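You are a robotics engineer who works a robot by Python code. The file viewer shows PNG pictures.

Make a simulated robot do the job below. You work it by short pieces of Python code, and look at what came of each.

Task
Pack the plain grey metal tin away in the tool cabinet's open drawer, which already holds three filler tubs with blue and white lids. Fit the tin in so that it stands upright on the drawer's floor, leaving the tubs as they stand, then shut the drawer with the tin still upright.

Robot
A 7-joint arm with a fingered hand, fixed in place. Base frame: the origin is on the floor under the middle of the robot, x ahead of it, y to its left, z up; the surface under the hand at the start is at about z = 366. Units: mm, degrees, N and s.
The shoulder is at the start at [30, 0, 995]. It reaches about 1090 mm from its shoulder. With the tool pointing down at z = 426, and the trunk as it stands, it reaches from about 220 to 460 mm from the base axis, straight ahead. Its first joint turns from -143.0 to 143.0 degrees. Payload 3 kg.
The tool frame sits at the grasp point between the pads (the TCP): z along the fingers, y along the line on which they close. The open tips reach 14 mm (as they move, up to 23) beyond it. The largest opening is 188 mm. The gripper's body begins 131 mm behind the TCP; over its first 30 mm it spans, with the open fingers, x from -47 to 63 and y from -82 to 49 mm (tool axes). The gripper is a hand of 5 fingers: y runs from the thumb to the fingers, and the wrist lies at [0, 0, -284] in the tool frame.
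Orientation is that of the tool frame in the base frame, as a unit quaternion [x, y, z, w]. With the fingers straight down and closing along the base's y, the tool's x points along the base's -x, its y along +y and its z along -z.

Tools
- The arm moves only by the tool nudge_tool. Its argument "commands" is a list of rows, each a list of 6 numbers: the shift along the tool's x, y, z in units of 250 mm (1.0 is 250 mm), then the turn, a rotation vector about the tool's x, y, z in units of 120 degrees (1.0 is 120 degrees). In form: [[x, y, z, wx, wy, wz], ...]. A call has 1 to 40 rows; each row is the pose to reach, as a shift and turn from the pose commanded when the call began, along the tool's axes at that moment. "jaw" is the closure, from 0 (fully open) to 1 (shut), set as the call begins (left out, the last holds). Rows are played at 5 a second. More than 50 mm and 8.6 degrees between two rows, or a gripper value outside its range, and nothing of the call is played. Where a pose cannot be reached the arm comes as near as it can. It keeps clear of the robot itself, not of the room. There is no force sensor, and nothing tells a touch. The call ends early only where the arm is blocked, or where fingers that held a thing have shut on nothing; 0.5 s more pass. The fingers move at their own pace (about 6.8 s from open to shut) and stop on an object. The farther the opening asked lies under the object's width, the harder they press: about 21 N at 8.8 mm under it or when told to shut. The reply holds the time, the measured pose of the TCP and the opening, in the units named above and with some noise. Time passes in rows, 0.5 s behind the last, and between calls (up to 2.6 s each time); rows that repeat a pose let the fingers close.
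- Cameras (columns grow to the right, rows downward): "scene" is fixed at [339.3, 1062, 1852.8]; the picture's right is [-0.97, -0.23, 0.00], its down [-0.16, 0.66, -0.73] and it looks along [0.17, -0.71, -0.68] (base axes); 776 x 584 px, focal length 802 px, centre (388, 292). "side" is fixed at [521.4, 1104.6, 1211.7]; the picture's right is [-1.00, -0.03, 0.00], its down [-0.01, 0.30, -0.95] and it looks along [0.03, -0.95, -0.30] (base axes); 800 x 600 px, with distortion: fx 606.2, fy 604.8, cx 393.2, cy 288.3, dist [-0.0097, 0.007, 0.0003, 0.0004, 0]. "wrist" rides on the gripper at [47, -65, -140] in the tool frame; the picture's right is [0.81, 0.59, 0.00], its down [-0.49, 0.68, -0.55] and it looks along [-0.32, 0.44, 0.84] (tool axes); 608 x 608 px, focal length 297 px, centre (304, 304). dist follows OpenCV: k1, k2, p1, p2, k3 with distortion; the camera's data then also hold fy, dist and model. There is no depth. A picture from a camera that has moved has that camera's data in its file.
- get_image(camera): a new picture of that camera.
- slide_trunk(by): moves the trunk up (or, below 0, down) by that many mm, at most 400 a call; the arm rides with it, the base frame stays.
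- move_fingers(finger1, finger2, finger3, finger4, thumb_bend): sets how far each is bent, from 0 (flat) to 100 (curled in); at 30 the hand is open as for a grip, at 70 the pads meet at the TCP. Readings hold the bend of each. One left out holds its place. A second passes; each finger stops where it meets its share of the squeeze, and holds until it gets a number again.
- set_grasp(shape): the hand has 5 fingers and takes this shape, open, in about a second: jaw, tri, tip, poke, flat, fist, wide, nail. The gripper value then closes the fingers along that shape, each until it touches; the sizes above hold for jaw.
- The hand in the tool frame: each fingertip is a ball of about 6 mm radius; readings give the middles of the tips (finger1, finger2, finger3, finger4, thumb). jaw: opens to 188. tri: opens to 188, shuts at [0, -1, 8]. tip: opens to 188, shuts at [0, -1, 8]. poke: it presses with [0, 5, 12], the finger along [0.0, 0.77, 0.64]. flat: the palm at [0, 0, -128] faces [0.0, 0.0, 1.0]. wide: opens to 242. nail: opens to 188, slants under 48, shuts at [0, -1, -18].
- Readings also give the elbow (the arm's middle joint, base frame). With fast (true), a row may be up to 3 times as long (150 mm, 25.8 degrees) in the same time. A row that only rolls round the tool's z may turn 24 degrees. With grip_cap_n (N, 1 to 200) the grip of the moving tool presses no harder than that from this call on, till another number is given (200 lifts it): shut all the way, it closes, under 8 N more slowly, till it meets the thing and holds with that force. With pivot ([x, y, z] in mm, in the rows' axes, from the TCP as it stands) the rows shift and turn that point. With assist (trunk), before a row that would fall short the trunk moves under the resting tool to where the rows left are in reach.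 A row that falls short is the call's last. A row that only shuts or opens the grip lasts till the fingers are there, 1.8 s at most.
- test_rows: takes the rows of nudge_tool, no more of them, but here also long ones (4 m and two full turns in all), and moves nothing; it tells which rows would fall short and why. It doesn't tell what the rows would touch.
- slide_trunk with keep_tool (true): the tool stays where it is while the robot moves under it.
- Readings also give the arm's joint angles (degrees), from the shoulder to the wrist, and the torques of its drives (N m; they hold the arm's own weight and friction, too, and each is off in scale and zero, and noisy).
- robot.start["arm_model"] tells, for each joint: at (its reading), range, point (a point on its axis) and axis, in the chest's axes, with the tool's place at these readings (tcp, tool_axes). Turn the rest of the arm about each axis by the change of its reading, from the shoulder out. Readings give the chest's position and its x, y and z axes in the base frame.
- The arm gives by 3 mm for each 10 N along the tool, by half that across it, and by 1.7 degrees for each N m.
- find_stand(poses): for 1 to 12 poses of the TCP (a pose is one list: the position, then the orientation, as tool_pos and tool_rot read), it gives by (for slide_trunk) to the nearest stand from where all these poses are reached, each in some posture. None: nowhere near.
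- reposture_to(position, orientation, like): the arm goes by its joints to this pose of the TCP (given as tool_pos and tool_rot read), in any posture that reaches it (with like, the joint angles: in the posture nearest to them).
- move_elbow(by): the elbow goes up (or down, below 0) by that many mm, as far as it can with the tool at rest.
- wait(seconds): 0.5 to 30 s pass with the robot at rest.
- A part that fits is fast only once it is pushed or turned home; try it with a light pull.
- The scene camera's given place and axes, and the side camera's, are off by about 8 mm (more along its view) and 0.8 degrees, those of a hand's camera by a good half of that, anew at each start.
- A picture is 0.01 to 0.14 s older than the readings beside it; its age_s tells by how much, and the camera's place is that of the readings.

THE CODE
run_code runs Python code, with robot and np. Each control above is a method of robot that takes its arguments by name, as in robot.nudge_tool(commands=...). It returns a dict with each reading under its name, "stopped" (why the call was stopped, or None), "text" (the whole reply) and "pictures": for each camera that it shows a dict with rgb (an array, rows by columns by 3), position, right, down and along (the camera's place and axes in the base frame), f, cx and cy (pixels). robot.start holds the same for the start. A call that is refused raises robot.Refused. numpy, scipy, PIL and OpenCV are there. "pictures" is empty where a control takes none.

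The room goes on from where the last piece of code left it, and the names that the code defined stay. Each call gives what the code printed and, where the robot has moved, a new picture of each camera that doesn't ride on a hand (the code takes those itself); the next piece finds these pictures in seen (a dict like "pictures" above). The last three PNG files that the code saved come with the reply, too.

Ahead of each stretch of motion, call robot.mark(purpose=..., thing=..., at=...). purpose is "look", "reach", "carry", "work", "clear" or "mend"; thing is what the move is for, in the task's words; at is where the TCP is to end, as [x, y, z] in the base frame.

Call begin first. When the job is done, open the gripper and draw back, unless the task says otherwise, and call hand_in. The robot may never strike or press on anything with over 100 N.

Request:
begin()

```text
The code runs in /workdir/runs/start0.
t: 0.0
tool_pos: [415.8, 227.7, 1188.8]
tool_rot: [-0.001, 1.0, -0.001, 0.0]
opening: 188.2
shape: jaw
bend: [30.0, 30.0, 30.0, 30.0, 30.0]
fingertips: [[94.8, -30.2, 8.4], [59.3, 81.1, 8.0], [-59.2, 80.5, 8.0], [-95.4, -31.1, 8.6], [0.0, -99.7, 7.1]]
joint angles: [-25.1, 9.5, -2.7, 8.8, 5.3, 38.7, -60.0]
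joint torques: [-0.55, -10.8, 0.32, -4.3, -0.04, -0.13, -0.13]
elbow: [241.3, 125.4, 1481.0]
trunk travel left (down, up): [-103.0, 387.0]
chest position: [0.0, 0.5, 1079.8]
chest axes: [[1.0, 0.0004, 0.0], [-0.0004, 1.0, 0.0], [0.0, 0.0, 1.0]]
at 0 s; pictures: scene, side
```

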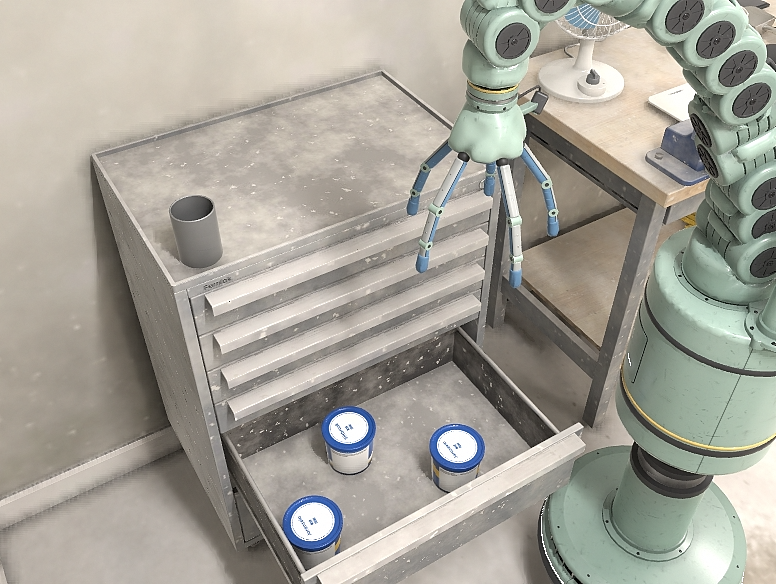

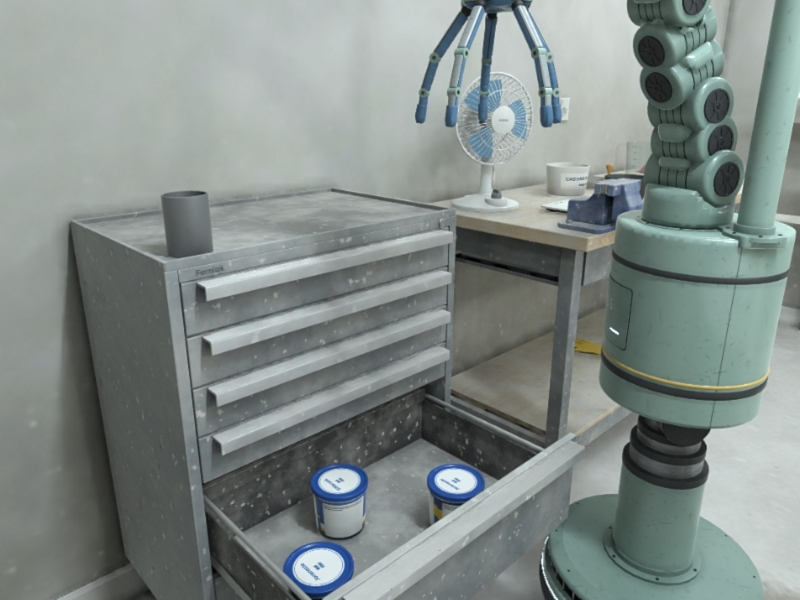

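```python
import numpy as np, cv2
from PIL import Image
S=robot.start
print(S.keys())
print(S['arm_model'])
for k,p in S['pictures'].items():
    print(k,{a:(b if a!='rgb' else b.shape) for a,b in p.items()})
w=robot.get_image(camera='wrist')
print(w['text'])
pw=w['pictures']['wrist']
print({a:(b if a!='rgb' else b.shape) for a,b in pw.items()})
Image.fromarray(pw['rgb']).resize((1216,1216),Image.LANCZOS).save('w0.png')
P0=dict(S['pictures']);P0['wrist']=pw
Image.fromarray(P0['scene']['rgb']).resize((1552,1168),Image.LANCZOS).save('sc0.png')
Image.fromarray(P0['side']['rgb']).resize((1600,1200),Image.LANCZOS).save('si0.png')
```

```text
dict_keys(['stopped', 'text', 't', 'tool_pos', 'tool_rot', 'opening', 'shape', 'bend', 'fingertips', 'joint angles', 'joint torques', 'elbow', 'trunk travel left (down, up)', 'chest position', 'chest axes', 'pictures', 'arm_model'])
{'at': [-25.14, 9.46, -2.7, 8.8, 5.28, 38.73, -59.97], 'range': [[-141.0, 141.0], [-24.0, 37.0], [-36.0, 36.0], [-17.0, 37.0], [-164.0, 164.0], [-39.0, 39.0], [-172.0, 172.0]], 'point': [[30.0, 0.0, -85.0], [56.8, 12.6, 117.1], [107.8, 39.6, 223.7], [241.6, 126.6, 401.4], [288.6, 153.9, 428.2], [416.5, 227.8, 392.6], [416.5, 227.8, 332.6]], 'axis': [[0.0, 0.0, -1.0], [-1.2746, 2.7158, 0.0], [1.5927, 0.7475, -0.951], [-1.8538, 3.529, -0.331], [0.7766, 0.4494, 0.4414], [-1.5023, 2.5967, -0.0005], [0.0, -0.0002, -1.0]], 'slides': [False, False, False, False, False, False, False], 'tcp': [416.5, 227.7, 108.8], 'tool_axes': [[-1.0, -0.0004, 0.0], [-0.0004, 1.0, -0.0002], [0.0, -0.0002, -1.0]]}
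scene {'position': array([ 339.3, 1062. , 1852.8]), 'right': array([-0.9732, -0.2299,  0.    ]), 'down': array([-0.1569,  0.6642, -0.7309]), 'along': array([ 0.168 , -0.7113, -0.6825]), 'f': 802.3, 'cx': 388.0, 'cy': 292.0, 'age_s': 0.066, 'rgb': (584, 776, 3)}
wrist {'position': array([ 367.9,  162.5, 1329.8]), 'right': array([-8.098e-01,  5.867e-01,  6.000e-04]), 'down': array([0.4916, 0.6781, 0.5464]), 'along': array([ 0.3202,  0.4428, -0.8375]), 'f': 297.4, 'cx': 304.0, 'cy': 304.0, 'age_s': 0.021, 'rgb': (608, 608, 3)}
side {'position': array([ 521.4, 1104.6, 1211.7]), 'right': array([-0.9996, -0.0291,  0.    ]), 'down': array([-0.0087,  0.2995, -0.954 ]), 'along': array([ 0.0278, -0.9536, -0.2996]), 'f': 606.2, 'cx': 393.2, 'cy': 288.3, 'fy': 604.8, 'dist': array([-0.0097,  0.007 ,  0.0003,  0.0004,  0.    ]), 'model': 'radial', 'age_s': 0.04, 'rgb': (600, 800, 3)}
taken
{'position': array([ 367.9,  162.5, 1329.8]), 'right': array([-8.098e-01,  5.867e-01,  6.000e-04]), 'down': array([0.4916, 0.6781, 0.5464]), 'along': array([ 0.3202,  0.4428, -0.8375]), 'f': 297.4, 'cx': 304.0, 'cy': 304.0, 'age_s': 0.021, 'rgb': (608, 608, 3)}
at 0 s; pictures: w0.png, sc0.png, si0.png
```

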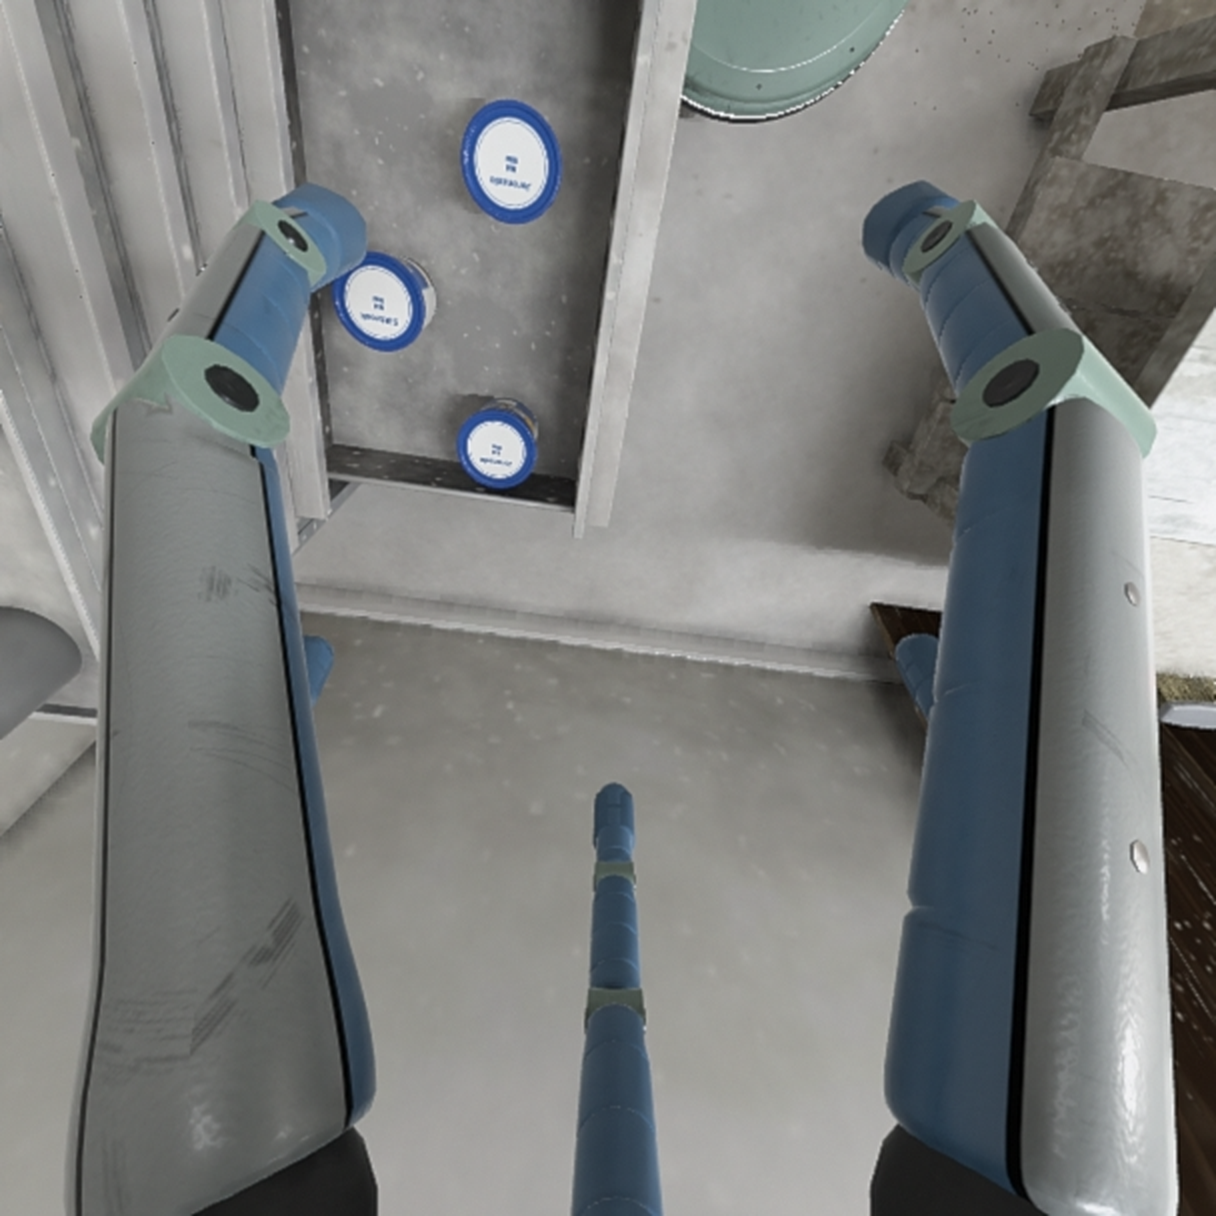

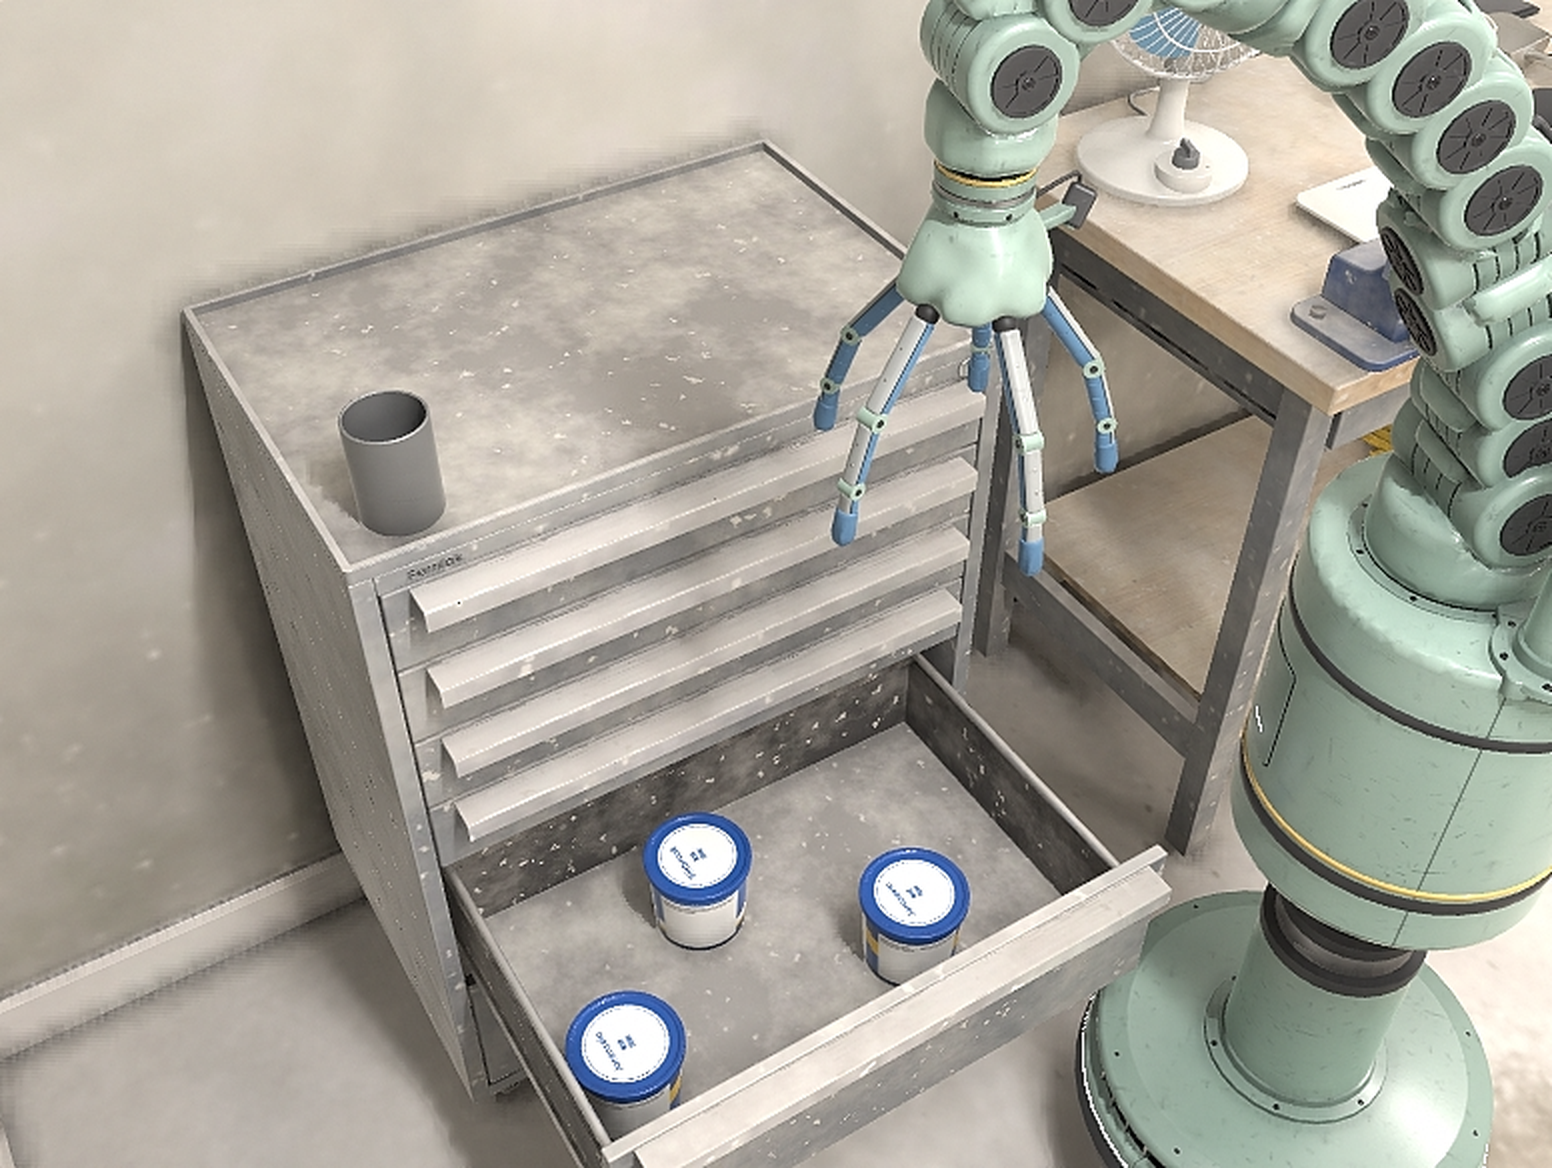

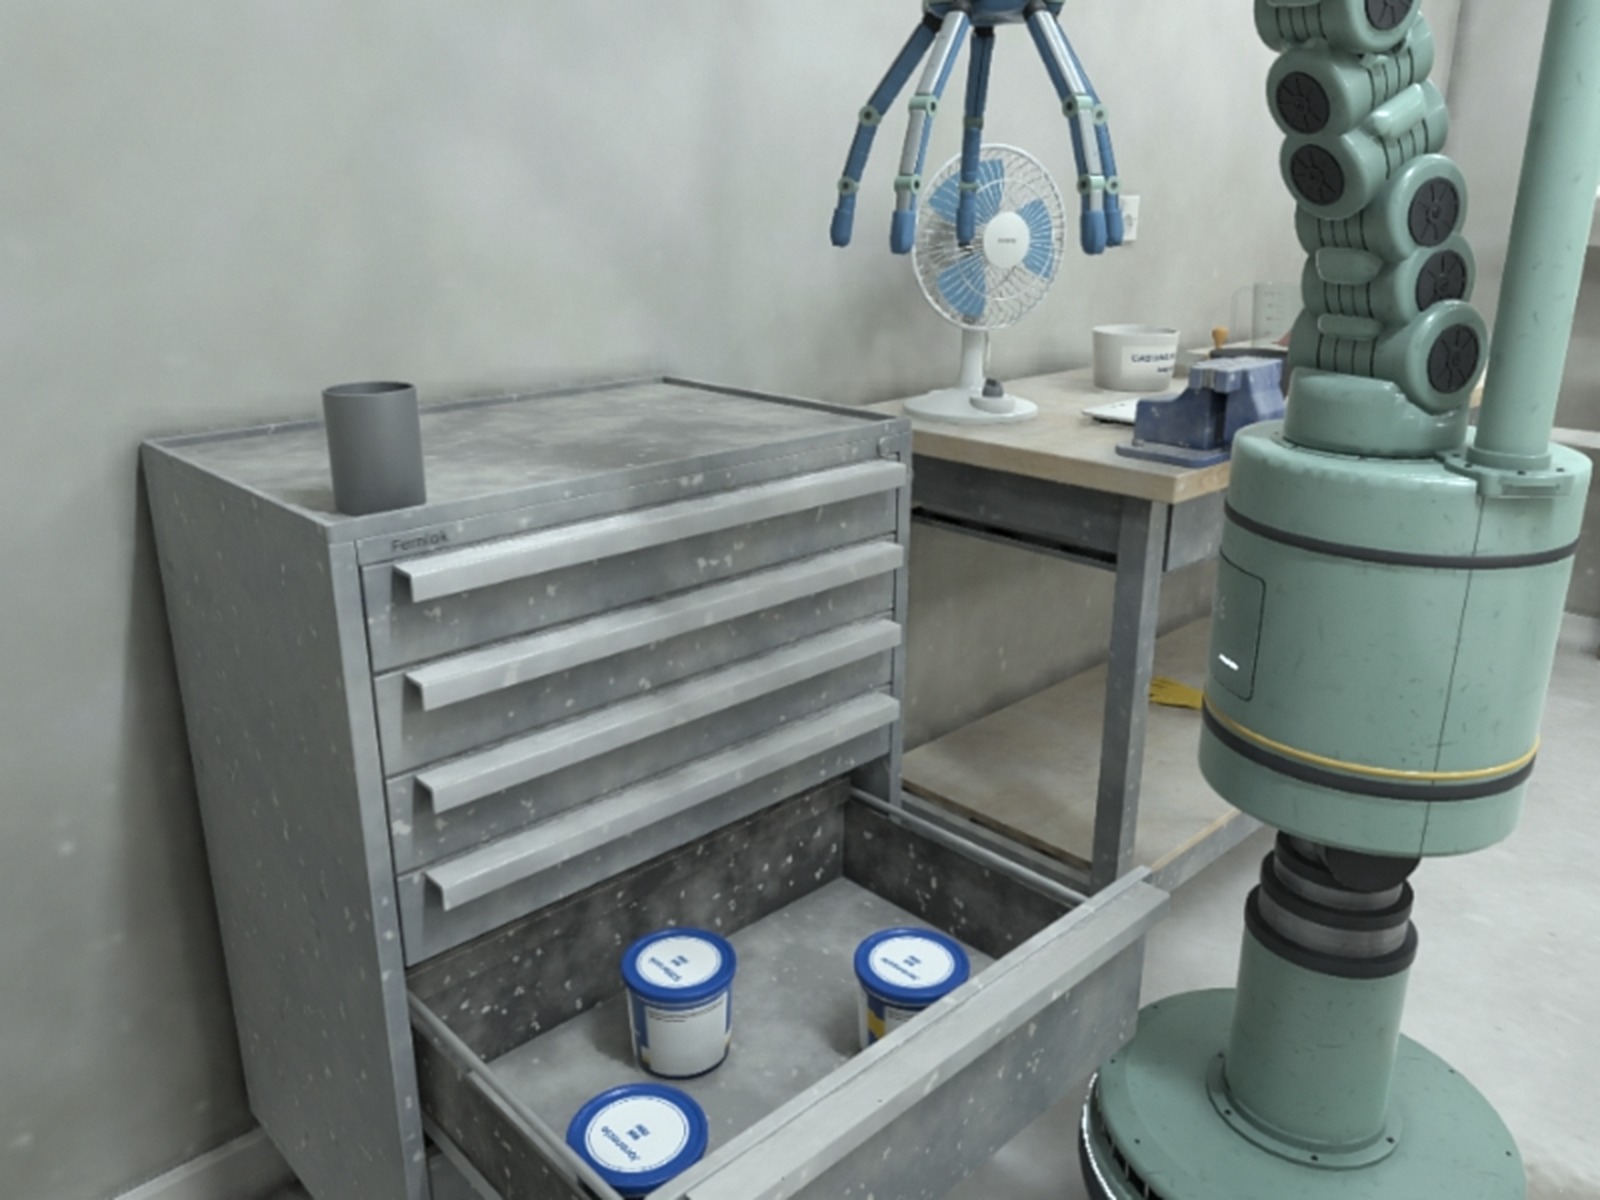

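```python
from PIL import ImageDraw
def crop(p,box,s=6,grid=10):
    x0,y0,x1,y1=box
    im=Image.fromarray(p['rgb']).crop(box).resize(((x1-x0)*s,(y1-y0)*s),Image.BICUBIC)
    d=ImageDraw.Draw(im)
    for x in range((x0//grid+1)*grid,x1,grid):
        d.line([((x-x0)*s,0),((x-x0)*s,8)],fill=(255,0,0)); d.text(((x-x0)*s+2,8),str(x),fill=(255,0,0))
        for y in range((y0//grid+1)*grid,y1,grid):
            d.point([((x-x0)*s,(y-y0)*s),((x-x0)*s+1,(y-y0)*s),((x-x0)*s,(y-y0)*s+1),((x-x0)*s-1,(y-y0)*s),((x-x0)*s,(y-y0)*s-1)],fill=(255,0,0))
    for y in range((y0//grid+1)*grid,y1,grid):
        d.line([(0,(y-y0)*s),(8,(y-y0)*s)],fill=(255,0,0)); d.text((10,(y-y0)*s-5),str(y),fill=(255,0,0))
    return im
def sheet(ims,name,cols=2):
    w=max(i.width for i in ims);h=max(i.height for i in ims)
    rows=(len(ims)+cols-1)//cols
    o=Image.new('RGB',(w*cols,h*rows))
    for k,i in enumerate(ims): o.paste(i,((k%cols)*w,(k//cols)*h))
    o.save(name)
def ray(p,uv):
    x=(uv[0]-p['cx'])/p['f']; y=(uv[1]-p['cy'])/p.get('fy',p['f'])
    if 'dist' in p:
        q=cv2.undistortPoints(np.array([[[x,y]]],float),np.eye(3),np.array(p['dist'])); x,y=q[0,0]
    d=x*np.array(p['right'])+y*np.array(p['down'])+np.array(p['along'])
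    return np.array(p['position'],float),d/np.linalg.norm(d)
def proj(p,X):
    X=np.atleast_2d(X)-p['position']
    x=X@p['right']/(X@p['along']); y=X@p['down']/(X@p['along'])
    if 'dist' in p:
        k1,k2,p1,p2,k3=p['dist']; r2=x*x+y*y; c=1+k1*r2+k2*r2**2+k3*r2**3
        x,y=x*c+2*p1*x*y+p2*(r2+2*x*x), y*c+p1*(r2+2*y*y)+2*p2*x*y
    return np.c_[x*p['f']+p['cx'],y*p.get('fy',p['f'])+p['cy']]
def tri(obs):
    A=np.zeros((3,3));b=np.zeros(3);R=[]
    for p,uv in obs:
        o,d=ray(p,uv);M=np.eye(3)-np.outer(d,d);A+=M;b+=M@o;R.append((o,M))
    X=np.linalg.solve(A,b)
    return X,[round(float(np.linalg.norm(M@(X-o))),1) for o,M in R]
def onz(p,uv,z):
    o,d=ray(p,uv);return o+d*(z-o[2])/d[2]
sc,si,wr=P0['scene'],P0['side'],P0['wrist']
np.set_printoptions(precision=1,suppress=True)
pts={'tubA':[(348.5,427.5),(339,480.5),(189.5,151.5)],'tubB':[(457.5,446),(456,480),(255.5,81)],'tubC':[(313,521.5),(319,566),(248.5,225.5)],
'tintop':[(192,208),(184.7,194)],'cabFL':[(174.5,286),(164,263.5)],'cabBL':[(92,154.5),(70.5,220.5)],'cabBR':[(382.5,70.5),(333,188.5)],
'drFR':[(580,423),(572,434)],'floorBR':[(453,361),(421.5,438)],
'f4':[(412.3,210),(420,119)],'f3':[(422,267),(450.5,122)],'f2':[(515.5,282),(546.5,122.5)],'f1':[(553,231.5),(557,118.5)],'th':[(489,191.5),(483,119)]}
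for k,v in pts.items():
    print(k,*tri(list(zip([sc,si,wr],v))))
sheet([crop(sc,(150,180,250,300)),crop(si,(140,170,240,290))],'a.png')
sheet([crop(sc,(395,170,575,300),5),crop(si,(400,60,580,190),5)],'b.png')
sheet([crop(sc,(530,400,620,480)),crop(si,(520,410,610,490)),crop(sc,(270,504,360,584)),crop(wr,(240,210,330,290))],'c.png')
```

```text
tubA [660.3  61.7 477.7] [2.8, 1.0, 2.8]
tubB [426.5  52.3 476.4] [2.4, 1.0, 1.4]
tubC [666.8 295.1 478.4] [3.8, 1.8, 2.9]
tintop [ 893.   114.8 1060.8] [1.7, 1.7]
cabFL [902.8 203.7 965.6] [2.3, 2.3]
cabBL [1220.  -109.3  970.9] [3.6, 3.6]
cabBR [ 737.3 -570.7  973.8] [0.5, 0.5]
drFR [190.2  -0.3 555.7] [3.1, 3.1]
floorBR [ 489.  -272.6  374.1] [0.4, 0.4]
f4 [ 509.3  196.4 1183.5] [0.2, 0.2]
f3 [ 472.5  309.6 1183.5] [0.4, 0.4]
f2 [ 353.2  311.  1183.4] [1.4, 1.4]
f1 [ 316.   202.4 1185.1] [1.8, 1.8]
th [ 412.   127.6 1181.8] [1.3, 1.3]
at 0 s; pictures: a.png, b.png, c.png
```

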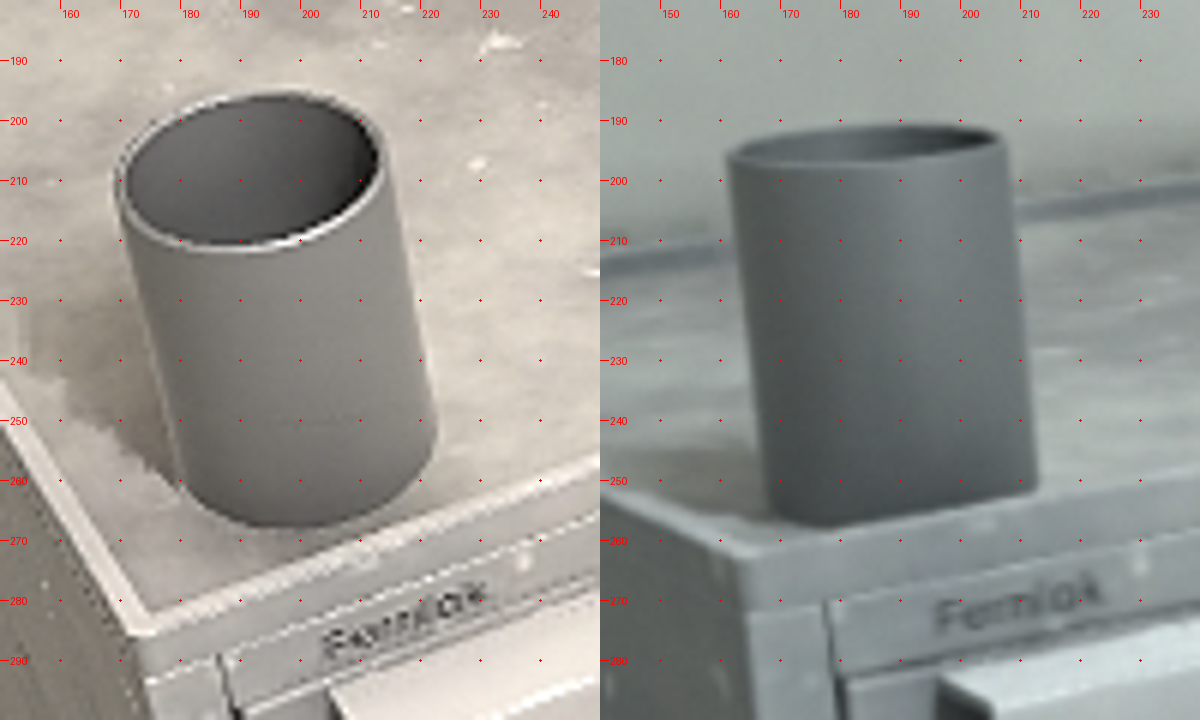

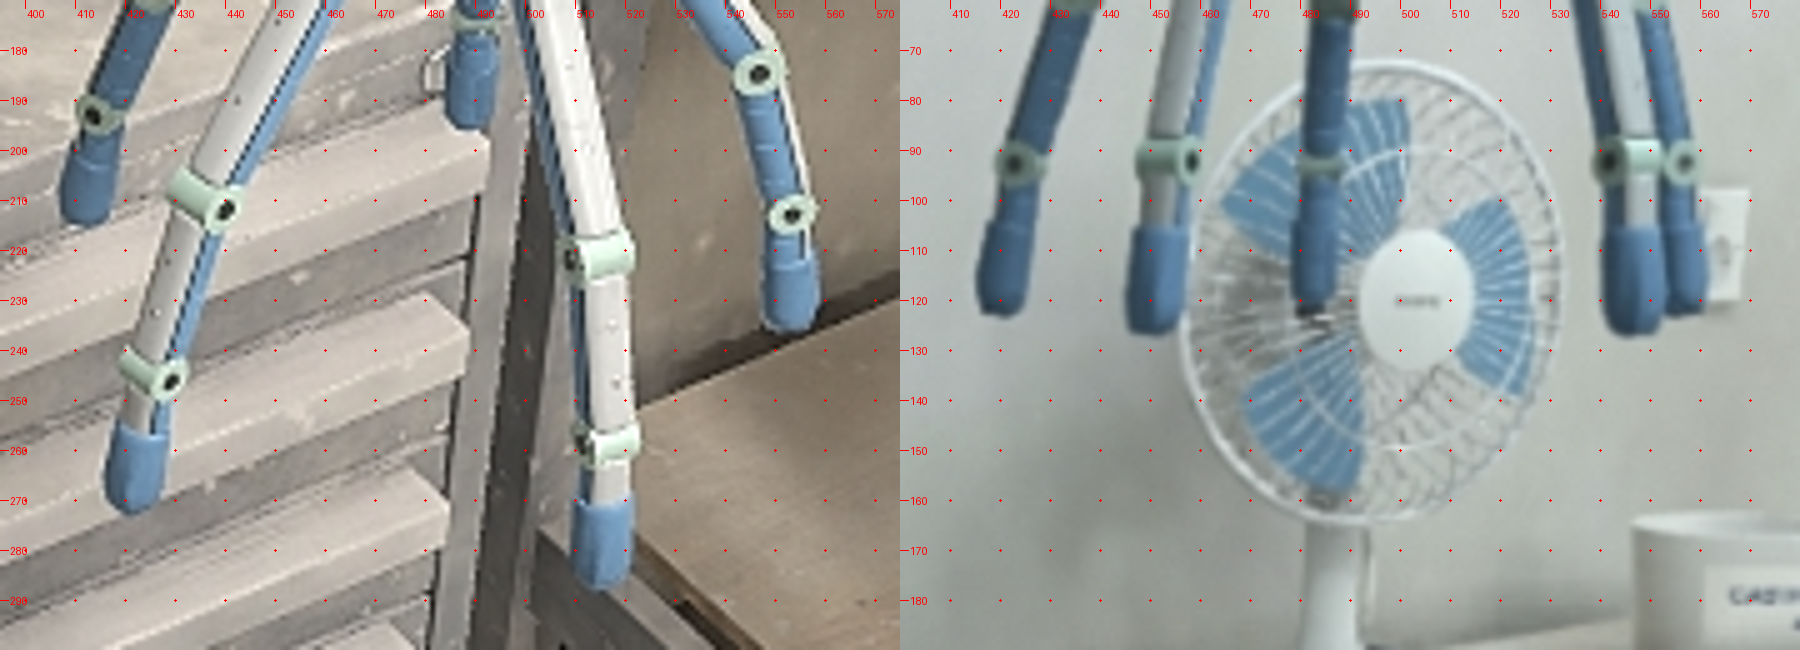

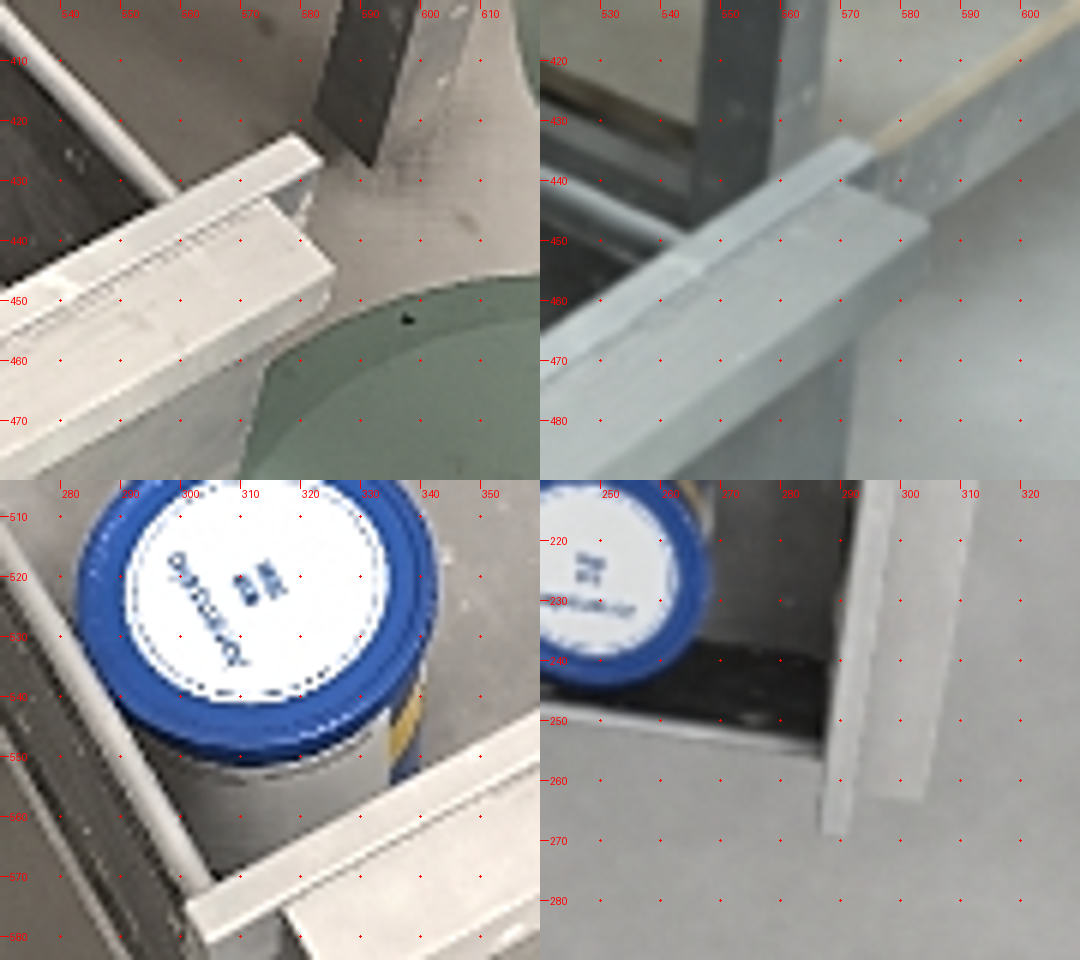

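```python
sheet([crop(sc,(70,135,130,185)),crop(sc,(350,50,410,100)),crop(sc,(425,310,485,375)),crop(sc,(205,415,265,475)),
       crop(si,(45,200,105,250)),crop(si,(305,165,365,215)),crop(si,(400,375,460,445)),crop(si,(190,470,255,540)),
       crop(si,(425,190,485,250)),crop(wr,(140,210,200,280)),crop(si,(300,550,370,600)),crop(wr,(0,295,60,375))],'a.png',4)
sheet([crop(sc,(190,280,260,440),5),crop(si,(180,270,250,490),5),crop(sc,(450,185,520,340),5),crop(si,(410,220,480,410),5)],'b.png',4)
```

```text
at 0 s; pictures: a.png, b.png
```

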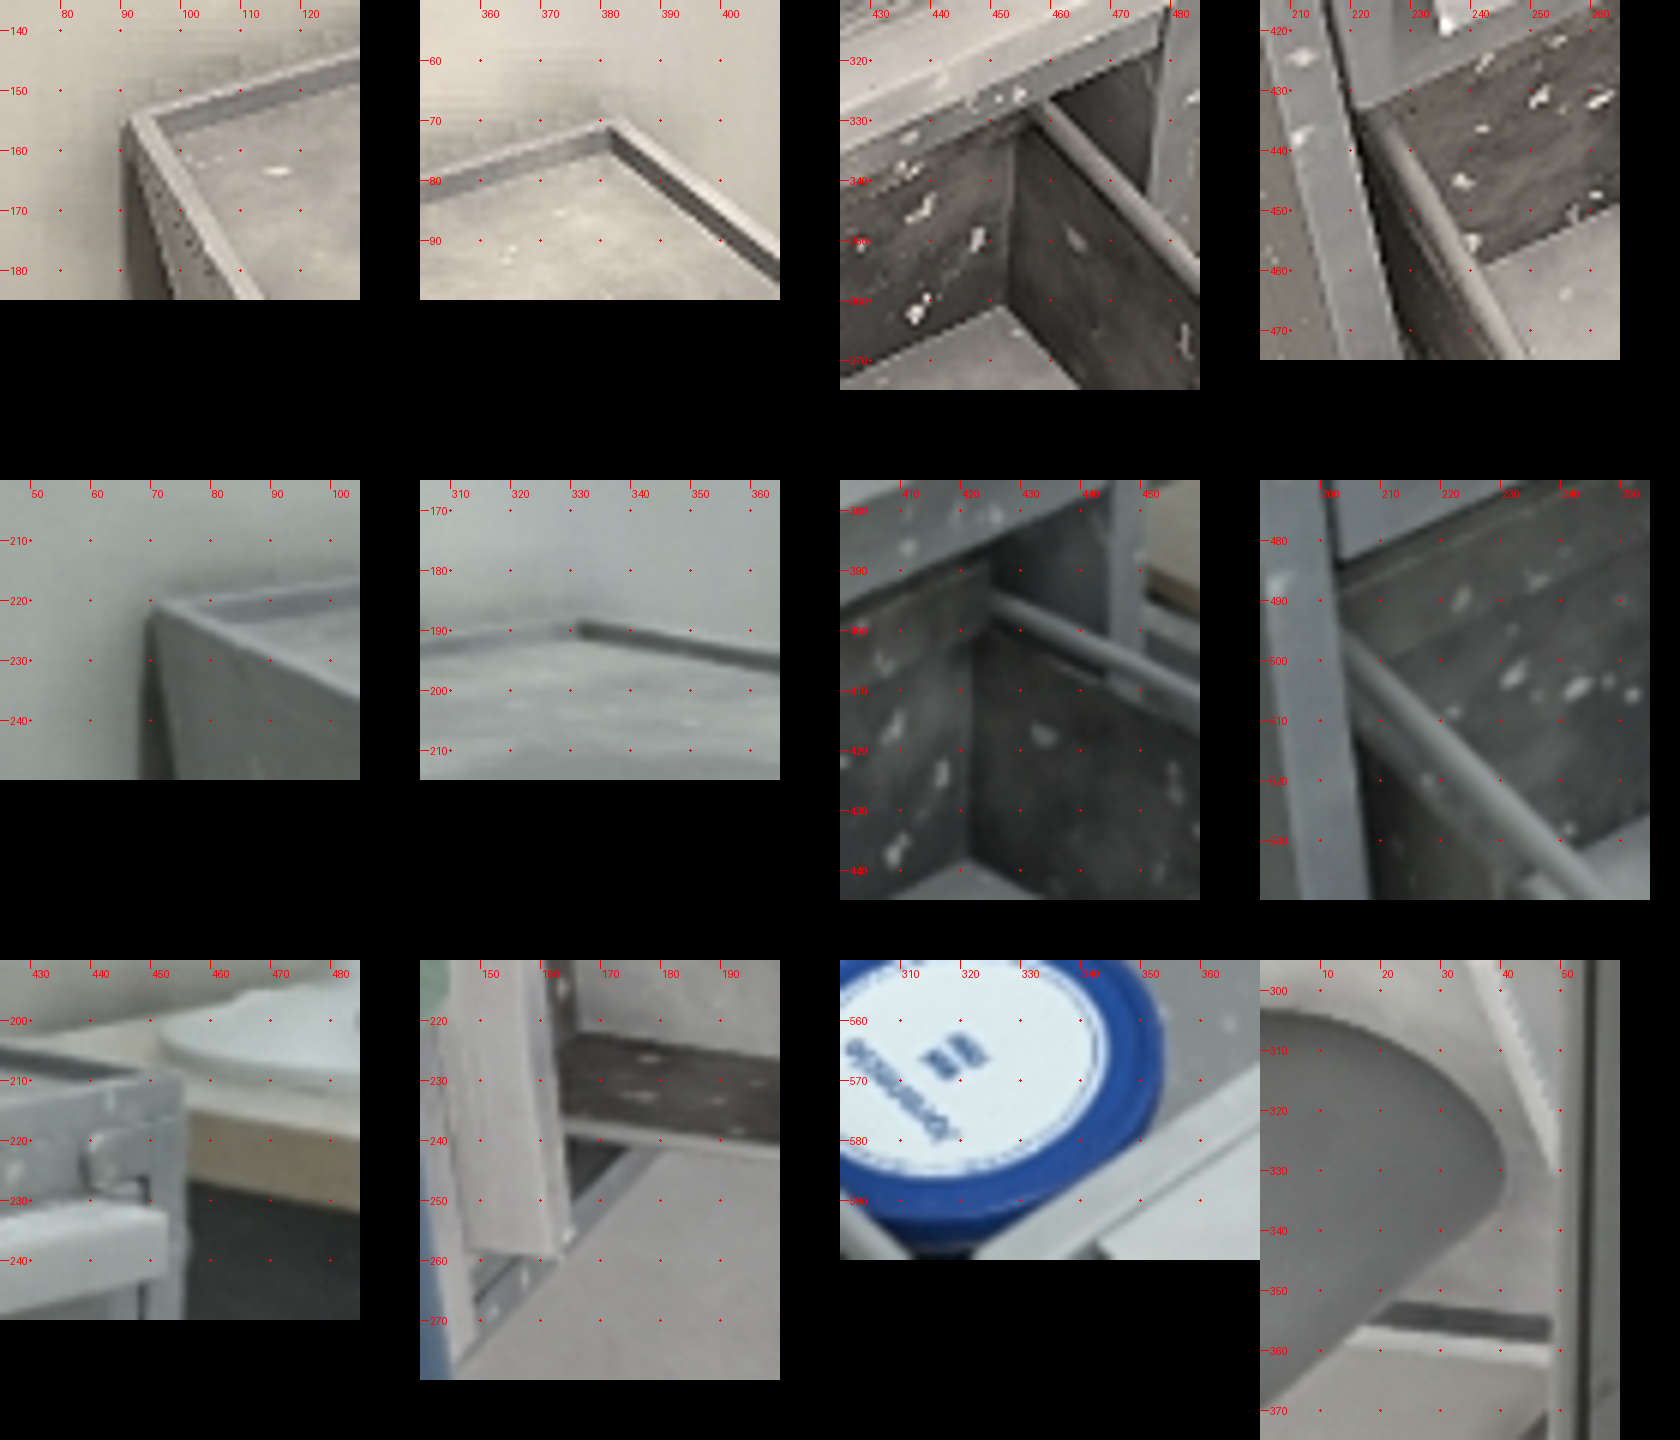

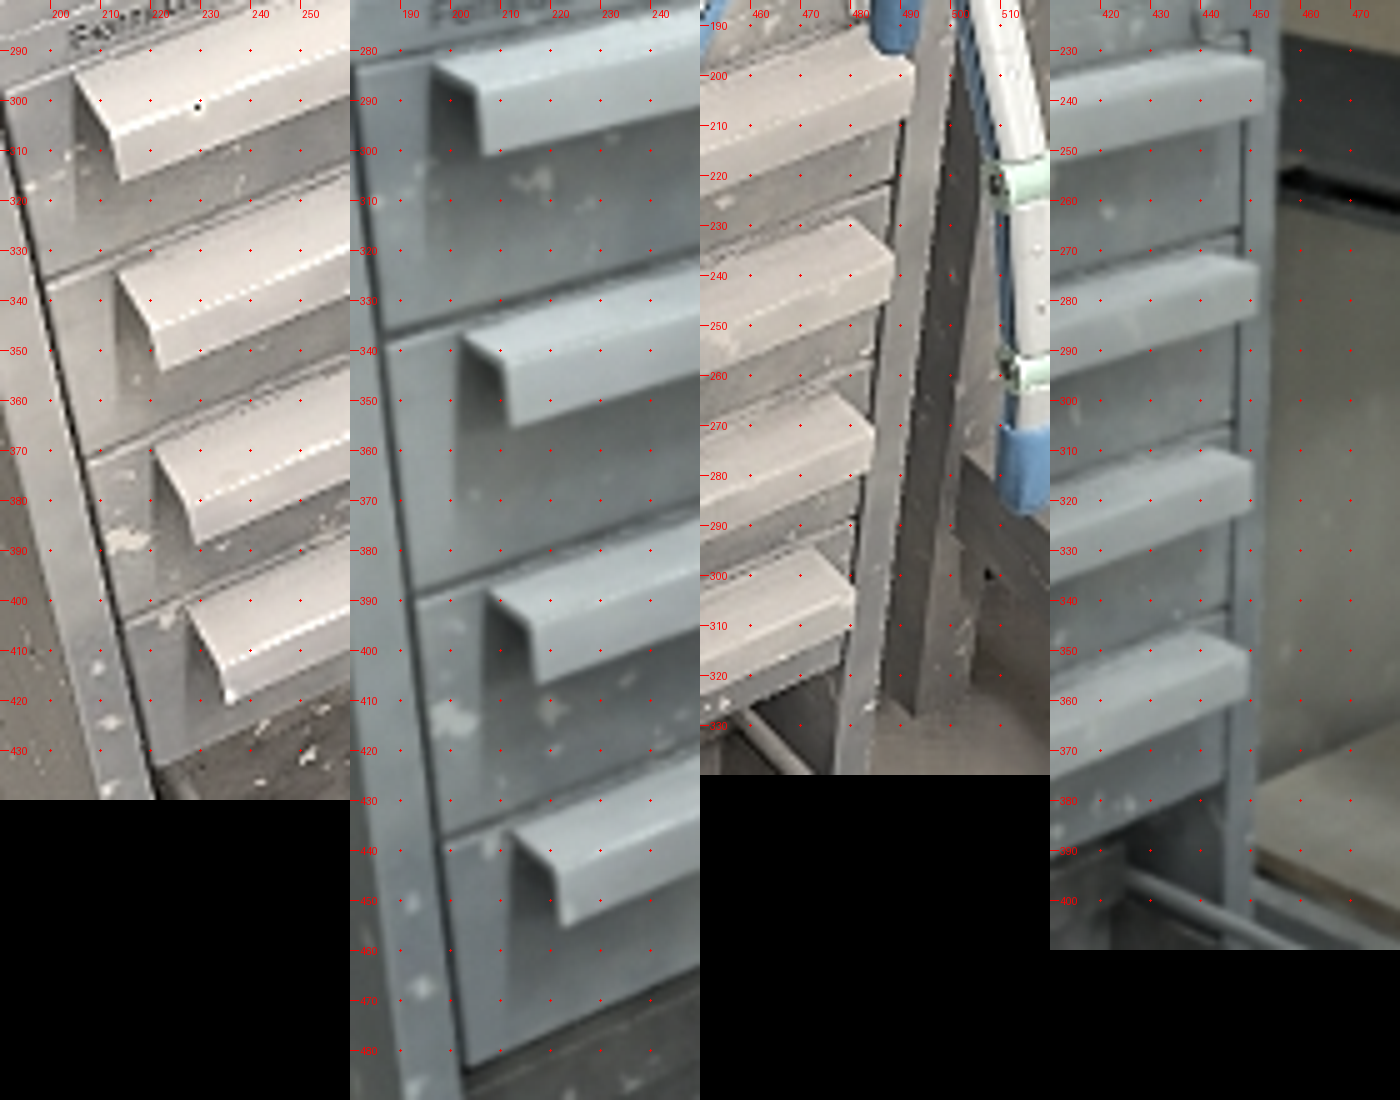

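```python
from scipy.optimize import least_squares
from scipy.spatial.transform import Rotation as Ro, Slerp
def adj(p,c):
    R=Ro.from_rotvec(np.radians(c[3:6])).as_matrix(); q=dict(p)
    q['position']=p['position']+c[:3]
    for k in('right','down','along'): q[k]=R@p[k]
    return q
init=dict(ox=903,oy=203,yaw=223.7,H=968,W=668,D=445,u1=20,u2=650,v1=340,v2=352,zp=555,u3=38,u4=630,hd=28,zh=547,zt=477,zf=366,ub=620,vb=-40,ua=45,
 Au=270,Av=60,Bu=450,Bv=220,Cu=100,Cv=230,h0=925,dh=93,vf=0,zl=560)
names=list(init)
def cab(m):
    a=np.radians(m['yaw']);U=np.array([np.cos(a),np.sin(a),0]);V=np.array([U[1],-U[0],0]);O=np.array([m['ox'],m['oy'],0])
    return O,U,V
Rt=Ro.from_quat(S['tool_rot']);tips=Rt.apply(np.array(S['fingertips']))+S['tool_pos']
def obs(m):
    O,U,V=cab(m);C=lambda u,v,z:O+u*U+v*V+np.array([0,0,z]);g=type('g',(),m)
    L=[(C(0,0,g.H),(173.3,286.3),(163.5,263.5),None),(C(0,-g.D,g.H),(91,154.3),(70.3,220),None),(C(g.W,-g.D,g.H),(382.5,69.3),(332.5,188),None),(C(g.W,0,g.H),None,(455.7,209.3),None),
    (C(g.u2,g.v1,g.zp),(579.3,422),(571,432.3),None),(C(g.u2,g.v2,g.zp),(584,426.5),(576.3,435.3),None),
    (C(g.u1,g.v1,g.zp),(301,574.5),None,(287,268.8)),(C(g.u1,g.v2,g.zp),(304.7,581),None,(291.5,269.3)),
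    (C(g.u4,g.v2+g.hd,g.zh),(586,444.5),(585,447.3),None),(C(g.u3,g.v2+g.hd,g.zh),None,None,(304,263.5)),(C(g.u3,g.v2,g.zh),(316.7,575.3),(342.7,597),None),(C(g.u4,g.v2,g.zh),(574.3,433),None,None),
    (C(g.ub,g.vb,g.zf),(452.3,361),(421.3,438),None),
    (C(g.Au,g.Av,g.zt),*pts['tubA']),(C(g.Bu,g.Bv,g.zt),*pts['tubB']),(C(g.Cu,g.Cv,g.zt),*pts['tubC']),
    (C(g.u1,g.vf,g.zl),(221.5,433.5),(203,483.5),None),(C(g.u2,g.vf,g.zl),(478,317),(444.7,377),None)]
    for i,(a,b) in enumerate([((205,295),(196.7,282.3)),((213,334.7),(202,337.5)),((220.7,370),(207,388.5)),((227.3,402.3),(211.5,436.3))]):
        L.append((C(g.u3,g.vf,g.h0-i*g.dh),a,b,None))
    for i,(a,b) in enumerate([((212.3,306.7),(205.3,287.3)),((220.5,346),(211,343)),((228,380.5),(216,394.7)),((234.3,413),(221,443.5))]):
        L.append((C(g.u3,g.vf+g.hd,g.h0-i*g.dh),a,b,None))
    for i,(a,b) in enumerate([((493,198.3),(452.7,231.5)),((489,235.7),(451.5,272.5)),((485,270.3),(450.7,312)),((481,302.5),(449.7,349.3))]):
        L.append((C(g.u4,g.vf+g.hd,g.h0-i*g.dh),a,b,None))
    for t,k in zip(tips,['f1','f2','f3','f4','th']): L.append((t,*pts[k],None))
    return L
def res(x):
    m=dict(zip(names,x[18:]));cs=[adj(p,x[6*i:6*i+6]) for i,p in enumerate([sc,si,wr])];r=[]
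    for X,*uv in obs(m):
        for c,q in zip(cs,uv):
            if q is not None: r+=list((proj(c,X)[0]-q)/0.6)
    r+=list(x[:18]/np.array([6,6,6,.5,.5,.5]*2+[3,3,3,.3,.3,.3]))
    r.append((m['zf']-366)/3)
    return np.array(r)
f=least_squares(res,np.r_[np.zeros(18),list(init.values())])
M=dict(zip(names,f.x[18:]));print({k:round(v,1) for k,v in M.items()});print(np.round(f.x[:18].reshape(3,6),2).tolist(),np.sqrt(np.mean(f.fun**2)),np.abs(f.fun).max())
CS,CI,CW=f.x[:6],f.x[6:12],f.x[12:18]
scA,siA,wrA=adj(sc,CS),adj(si,CI),adj(wr,CW)
O,U,V=cab(M);Z=np.array([0,0,1.])
C=lambda u,v,z:O+u*U+v*V+z*Z
toC=lambda X:np.array([(X-O)@U,(X-O)@V,X[2]])
print(U*100,V*100,toC(np.zeros(3)))
def circ(c,r,z,n=360):
    t=np.linspace(0,2*np.pi,n);return np.c_[c[0]+r*np.cos(t),c[1]+r*np.sin(t),np.full(n,z)]
def dpoly(P,q): return cv2.pointPolygonTest((P*100).astype(np.float32).reshape(-1,1,2),(q[0]*100.,q[1]*100.),True)/100
def rt(x):
    r=[]
    T=circ(x,x[2],x[3]);B=circ(x,x[2],x[4])
    for q in[(168.8,211),(214.2,205.5),(197,195),(187,222),(176,200.3),(207,216.7)]: r.append(dpoly(proj(scA,T),q))
    for q in[(198,267.8),(222.7,251),(181.5,261),(215,263)]: r.append(dpoly(proj(scA,B),q))
    for q in[(161,195.5),(207.7,193),(190,190.5),(180,197.6)]: r.append(dpoly(proj(siA,T),q))
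    for q in[(41,330),(20,306.3),(2,302.8),(33,315.3)]: r.append(dpoly(proj(wrA,B),q))
    return r
ft=least_squares(rt,[893,115,37,1060,957],diff_step=1e-3,jac='3-point');print(ft.x,np.array(ft.fun),toC(ft.x[[0,1,3]]))
```

```text
{'ox': np.float64(900.1), 'oy': np.float64(213.7), 'yaw': np.float64(225.3), 'H': np.float64(968.3), 'W': np.float64(673.3), 'D': np.float64(452.3), 'u1': np.float64(23.0), 'u2': np.float64(648.9), 'v1': np.float64(347.1), 'v2': np.float64(360.5), 'zp': np.float64(560.0), 'u3': np.float64(47.2), 'u4': np.float64(625.6), 'hd': np.float64(32.2), 'zh': np.float64(556.7), 'zt': np.float64(479.7), 'zf': np.float64(368.2), 'ub': np.float64(635.6), 'vb': np.float64(-59.1), 'ua': np.float64(22945.6), 'Au': np.float64(274.8), 'Av': np.float64(62.0), 'Bu': np.float64(445.3), 'Bv': np.float64(220.7), 'Cu': np.float64(106.4), 'Cv': np.float64(221.3), 'h0': np.float64(928.1), 'dh': np.float64(93.0), 'vf': np.float64(3.3), 'zl': np.float64(564.6)}
[[-1.05, 0.82, -3.14, -0.11, 0.18, 0.38], [-3.03, -13.75, 1.4, 0.3, 0.05, 0.38], [2.13, -0.11, -1.63, -0.02, -0.23, -0.16]] 0.7270203854893205 4.0306742556150255
[-70.4 -71.    0. ] [-71.   70.4   0. ] [785.4 488.9   0. ]
[ 892.1  121.    36.1 1060.1  961.9] [-0.4  0.2 -0.  -0.1 -0.3  0.1  0.5 -0.1  0.6  0.5 -0.1 -0.1  0.  -0.2
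 -0.3 -0.6  0.5 -0.4] [  71.5  -59.6 1060.1]
at 0 s; pictures: none, as the robot has not moved
```

```python
def ori(az,tilt,roll):
    # hand down, leaning outward along azimuth az by tilt, rolled about own z
    return Ro.from_euler('z',az,degrees=True)*Ro.from_euler('y',180-tilt,degrees=True)*Ro.from_euler('z',roll,degrees=True)
TIN=np.array([892,121,1035.]);azT=np.degrees(np.arctan2(121,862))
PL=C(275,228,443);azP=np.degrees(np.arctan2(PL[1],PL[0]-30));print(PL,azT,azP)
for t in[0,5,10,15,20,25,30,40]:
    a=list(TIN)+list(ori(azT,t,0).as_quat());b=list(PL)+list(ori(azP,t,0).as_quat())
    print(t,ori(azT,t,0).apply([0,0,100]),'|',robot.find_stand(poses=[a])['text'],'|',robot.find_stand(poses=[b])['text'])
```

```text
[544.5 178.9 443. ] 7.990470349078336 19.169501155386243
0 [   0.    0. -100.] | by: None | by: -100.0
5 [  8.6   1.2 -99.6] | by: None | by: -100.0
10 [ 17.2   2.4 -98.5] | by: None | by: -100.0
15 [ 25.6   3.6 -96.6] | by: None | by: -100.0
20 [ 33.9   4.8 -94. ] | by: None | by: -100.0
25 [ 41.9   5.9 -90.6] | by: None | by: -100.0
30 [ 49.5   7.  -86.6] | by: None | by: -100.0
40 [ 63.7   8.9 -76.6] | by: None | by: -100.0
at 0 s; pictures: scene, side
```

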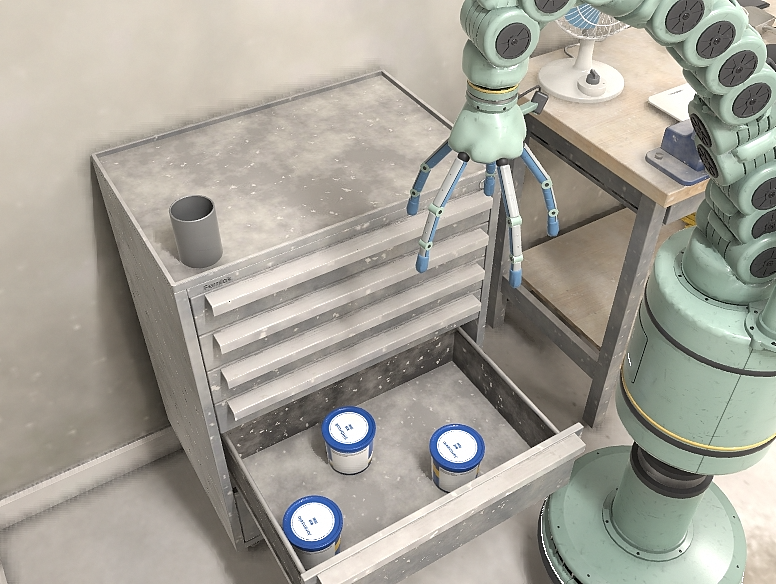

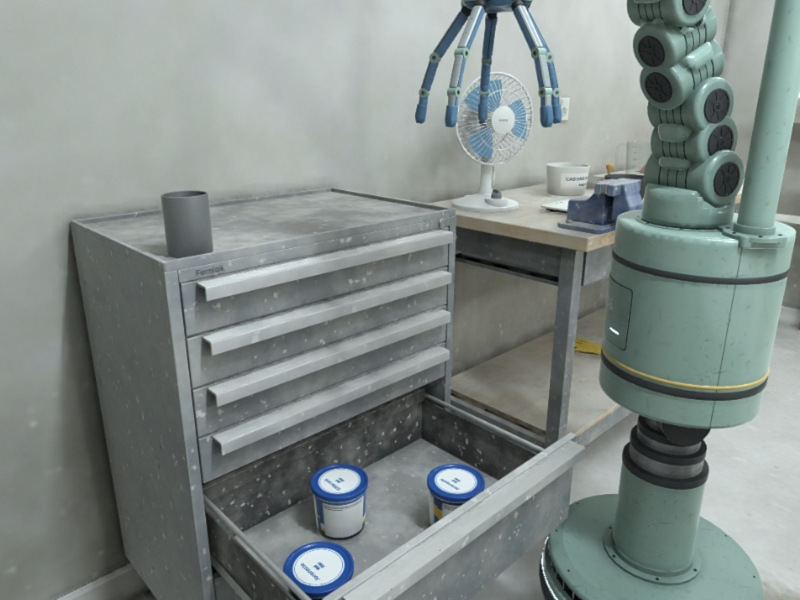

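```python
def rows_from(p0,R0,poses):
    return [list(R0.inv().apply(np.array(p)-p0)/250)+list(np.degrees((R0.inv()*R).as_rotvec())/120) for p,R in poses]
p0=np.array(S['tool_pos']);R0=Ro.from_quat(S['tool_rot'])
for t in[30,40,45,50,55,60,70,80,90]:
    a=list(TIN)+list(ori(azT,t,0).as_quat())
    print(t,robot.find_stand(poses=[a])['text'],'|',robot.test_rows(commands=rows_from(p0,R0,[(TIN,ori(azT,t,0))]))['text'])
```

```text
30 by: None | would fall short: row 1 (row 1: the arm can't take that pose from this posture; short by 211.0 mm and 12.0 degrees; no clear posture reaches the last pose from here; it does with the tool turned by [21.0, -19.0, 11.0] degrees about the base axes; with assist the robot looks for a place from which the rows are in reach)
fingertips at the last pose, as now bent (base frame): [[819.0, 79.0, 980.0], [835.0, 194.0, 999.0], [936.0, 208.0, 1058.0], [982.0, 102.0, 1075.0], [910.0, 22.0, 1028.0]]
40 by: None | would fall short: row 1 (row 1: the arm can't take that pose from this posture; short by 80.0 mm and 7.0 degrees; no clear posture reaches the last pose from here; it does with the tool turned by [10.0, -9.0, 7.0] degrees about the base axes; with assist the robot looks for a place from which the rows are in reach)
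fingertips at the last pose, as now bent (base frame): [[830.0, 81.0, 968.0], [842.0, 195.0, 991.0], [931.0, 208.0, 1067.0], [974.0, 101.0, 1090.0], [911.0, 22.0, 1029.0]]
45 by: 200.0 | would fall short: row 1 (row 1: the arm can't take that pose from this posture; short by 10.0 mm and 1.0 degrees; the last pose is in reach with the trunk moved by 50.0 mm; with assist the robot looks for a place from which the rows are in reach)
fingertips at the last pose, as now bent (base frame): [[836.0, 82.0, 962.0], [846.0, 196.0, 988.0], [928.0, 207.0, 1071.0], [969.0, 100.0, 1096.0], [912.0, 22.0, 1029.0]]
50 by: 200.0 | every row is in reach
fingertips at the last pose, as now bent (base frame): [[842.0, 83.0, 957.0], [850.0, 197.0, 985.0], [925.0, 207.0, 1075.0], [963.0, 99.0, 1102.0], [912.0, 22.0, 1030.0]]
55 by: 100.0 | every row is in reach
fingertips at the last pose, as now bent (base frame): [[849.0, 83.0, 952.0], [854.0, 197.0, 982.0], [921.0, 206.0, 1079.0], [957.0, 98.0, 1108.0], [913.0, 22.0, 1030.0]]
60 by: 100.0 | every row is in reach
fingertips at the last pose, as now bent (base frame): [[857.0, 85.0, 948.0], [859.0, 198.0, 980.0], [917.0, 206.0, 1082.0], [951.0, 97.0, 1113.0], [913.0, 23.0, 1031.0]]
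70 by: 0.0 | every row is in reach
fingertips at the last pose, as now bent (base frame): [[872.0, 87.0, 943.0], [869.0, 199.0, 977.0], [909.0, 205.0, 1088.0], [936.0, 95.0, 1121.0], [914.0, 23.0, 1032.0]]
80 by: 0.0 | every row is in reach
fingertips at the last pose, as now bent (base frame): [[888.0, 89.0, 940.0], [879.0, 201.0, 975.0], [899.0, 203.0, 1092.0], [921.0, 93.0, 1127.0], [914.0, 23.0, 1033.0]]
90 by: 0.0 | every row is in reach
fingertips at the last pose, as now bent (base frame): [[905.0, 91.0, 940.0], [889.0, 202.0, 976.0], [889.0, 202.0, 1094.0], [905.0, 91.0, 1130.0], [914.0, 23.0, 1035.0]]
at 0 s; pictures: scene, side
```

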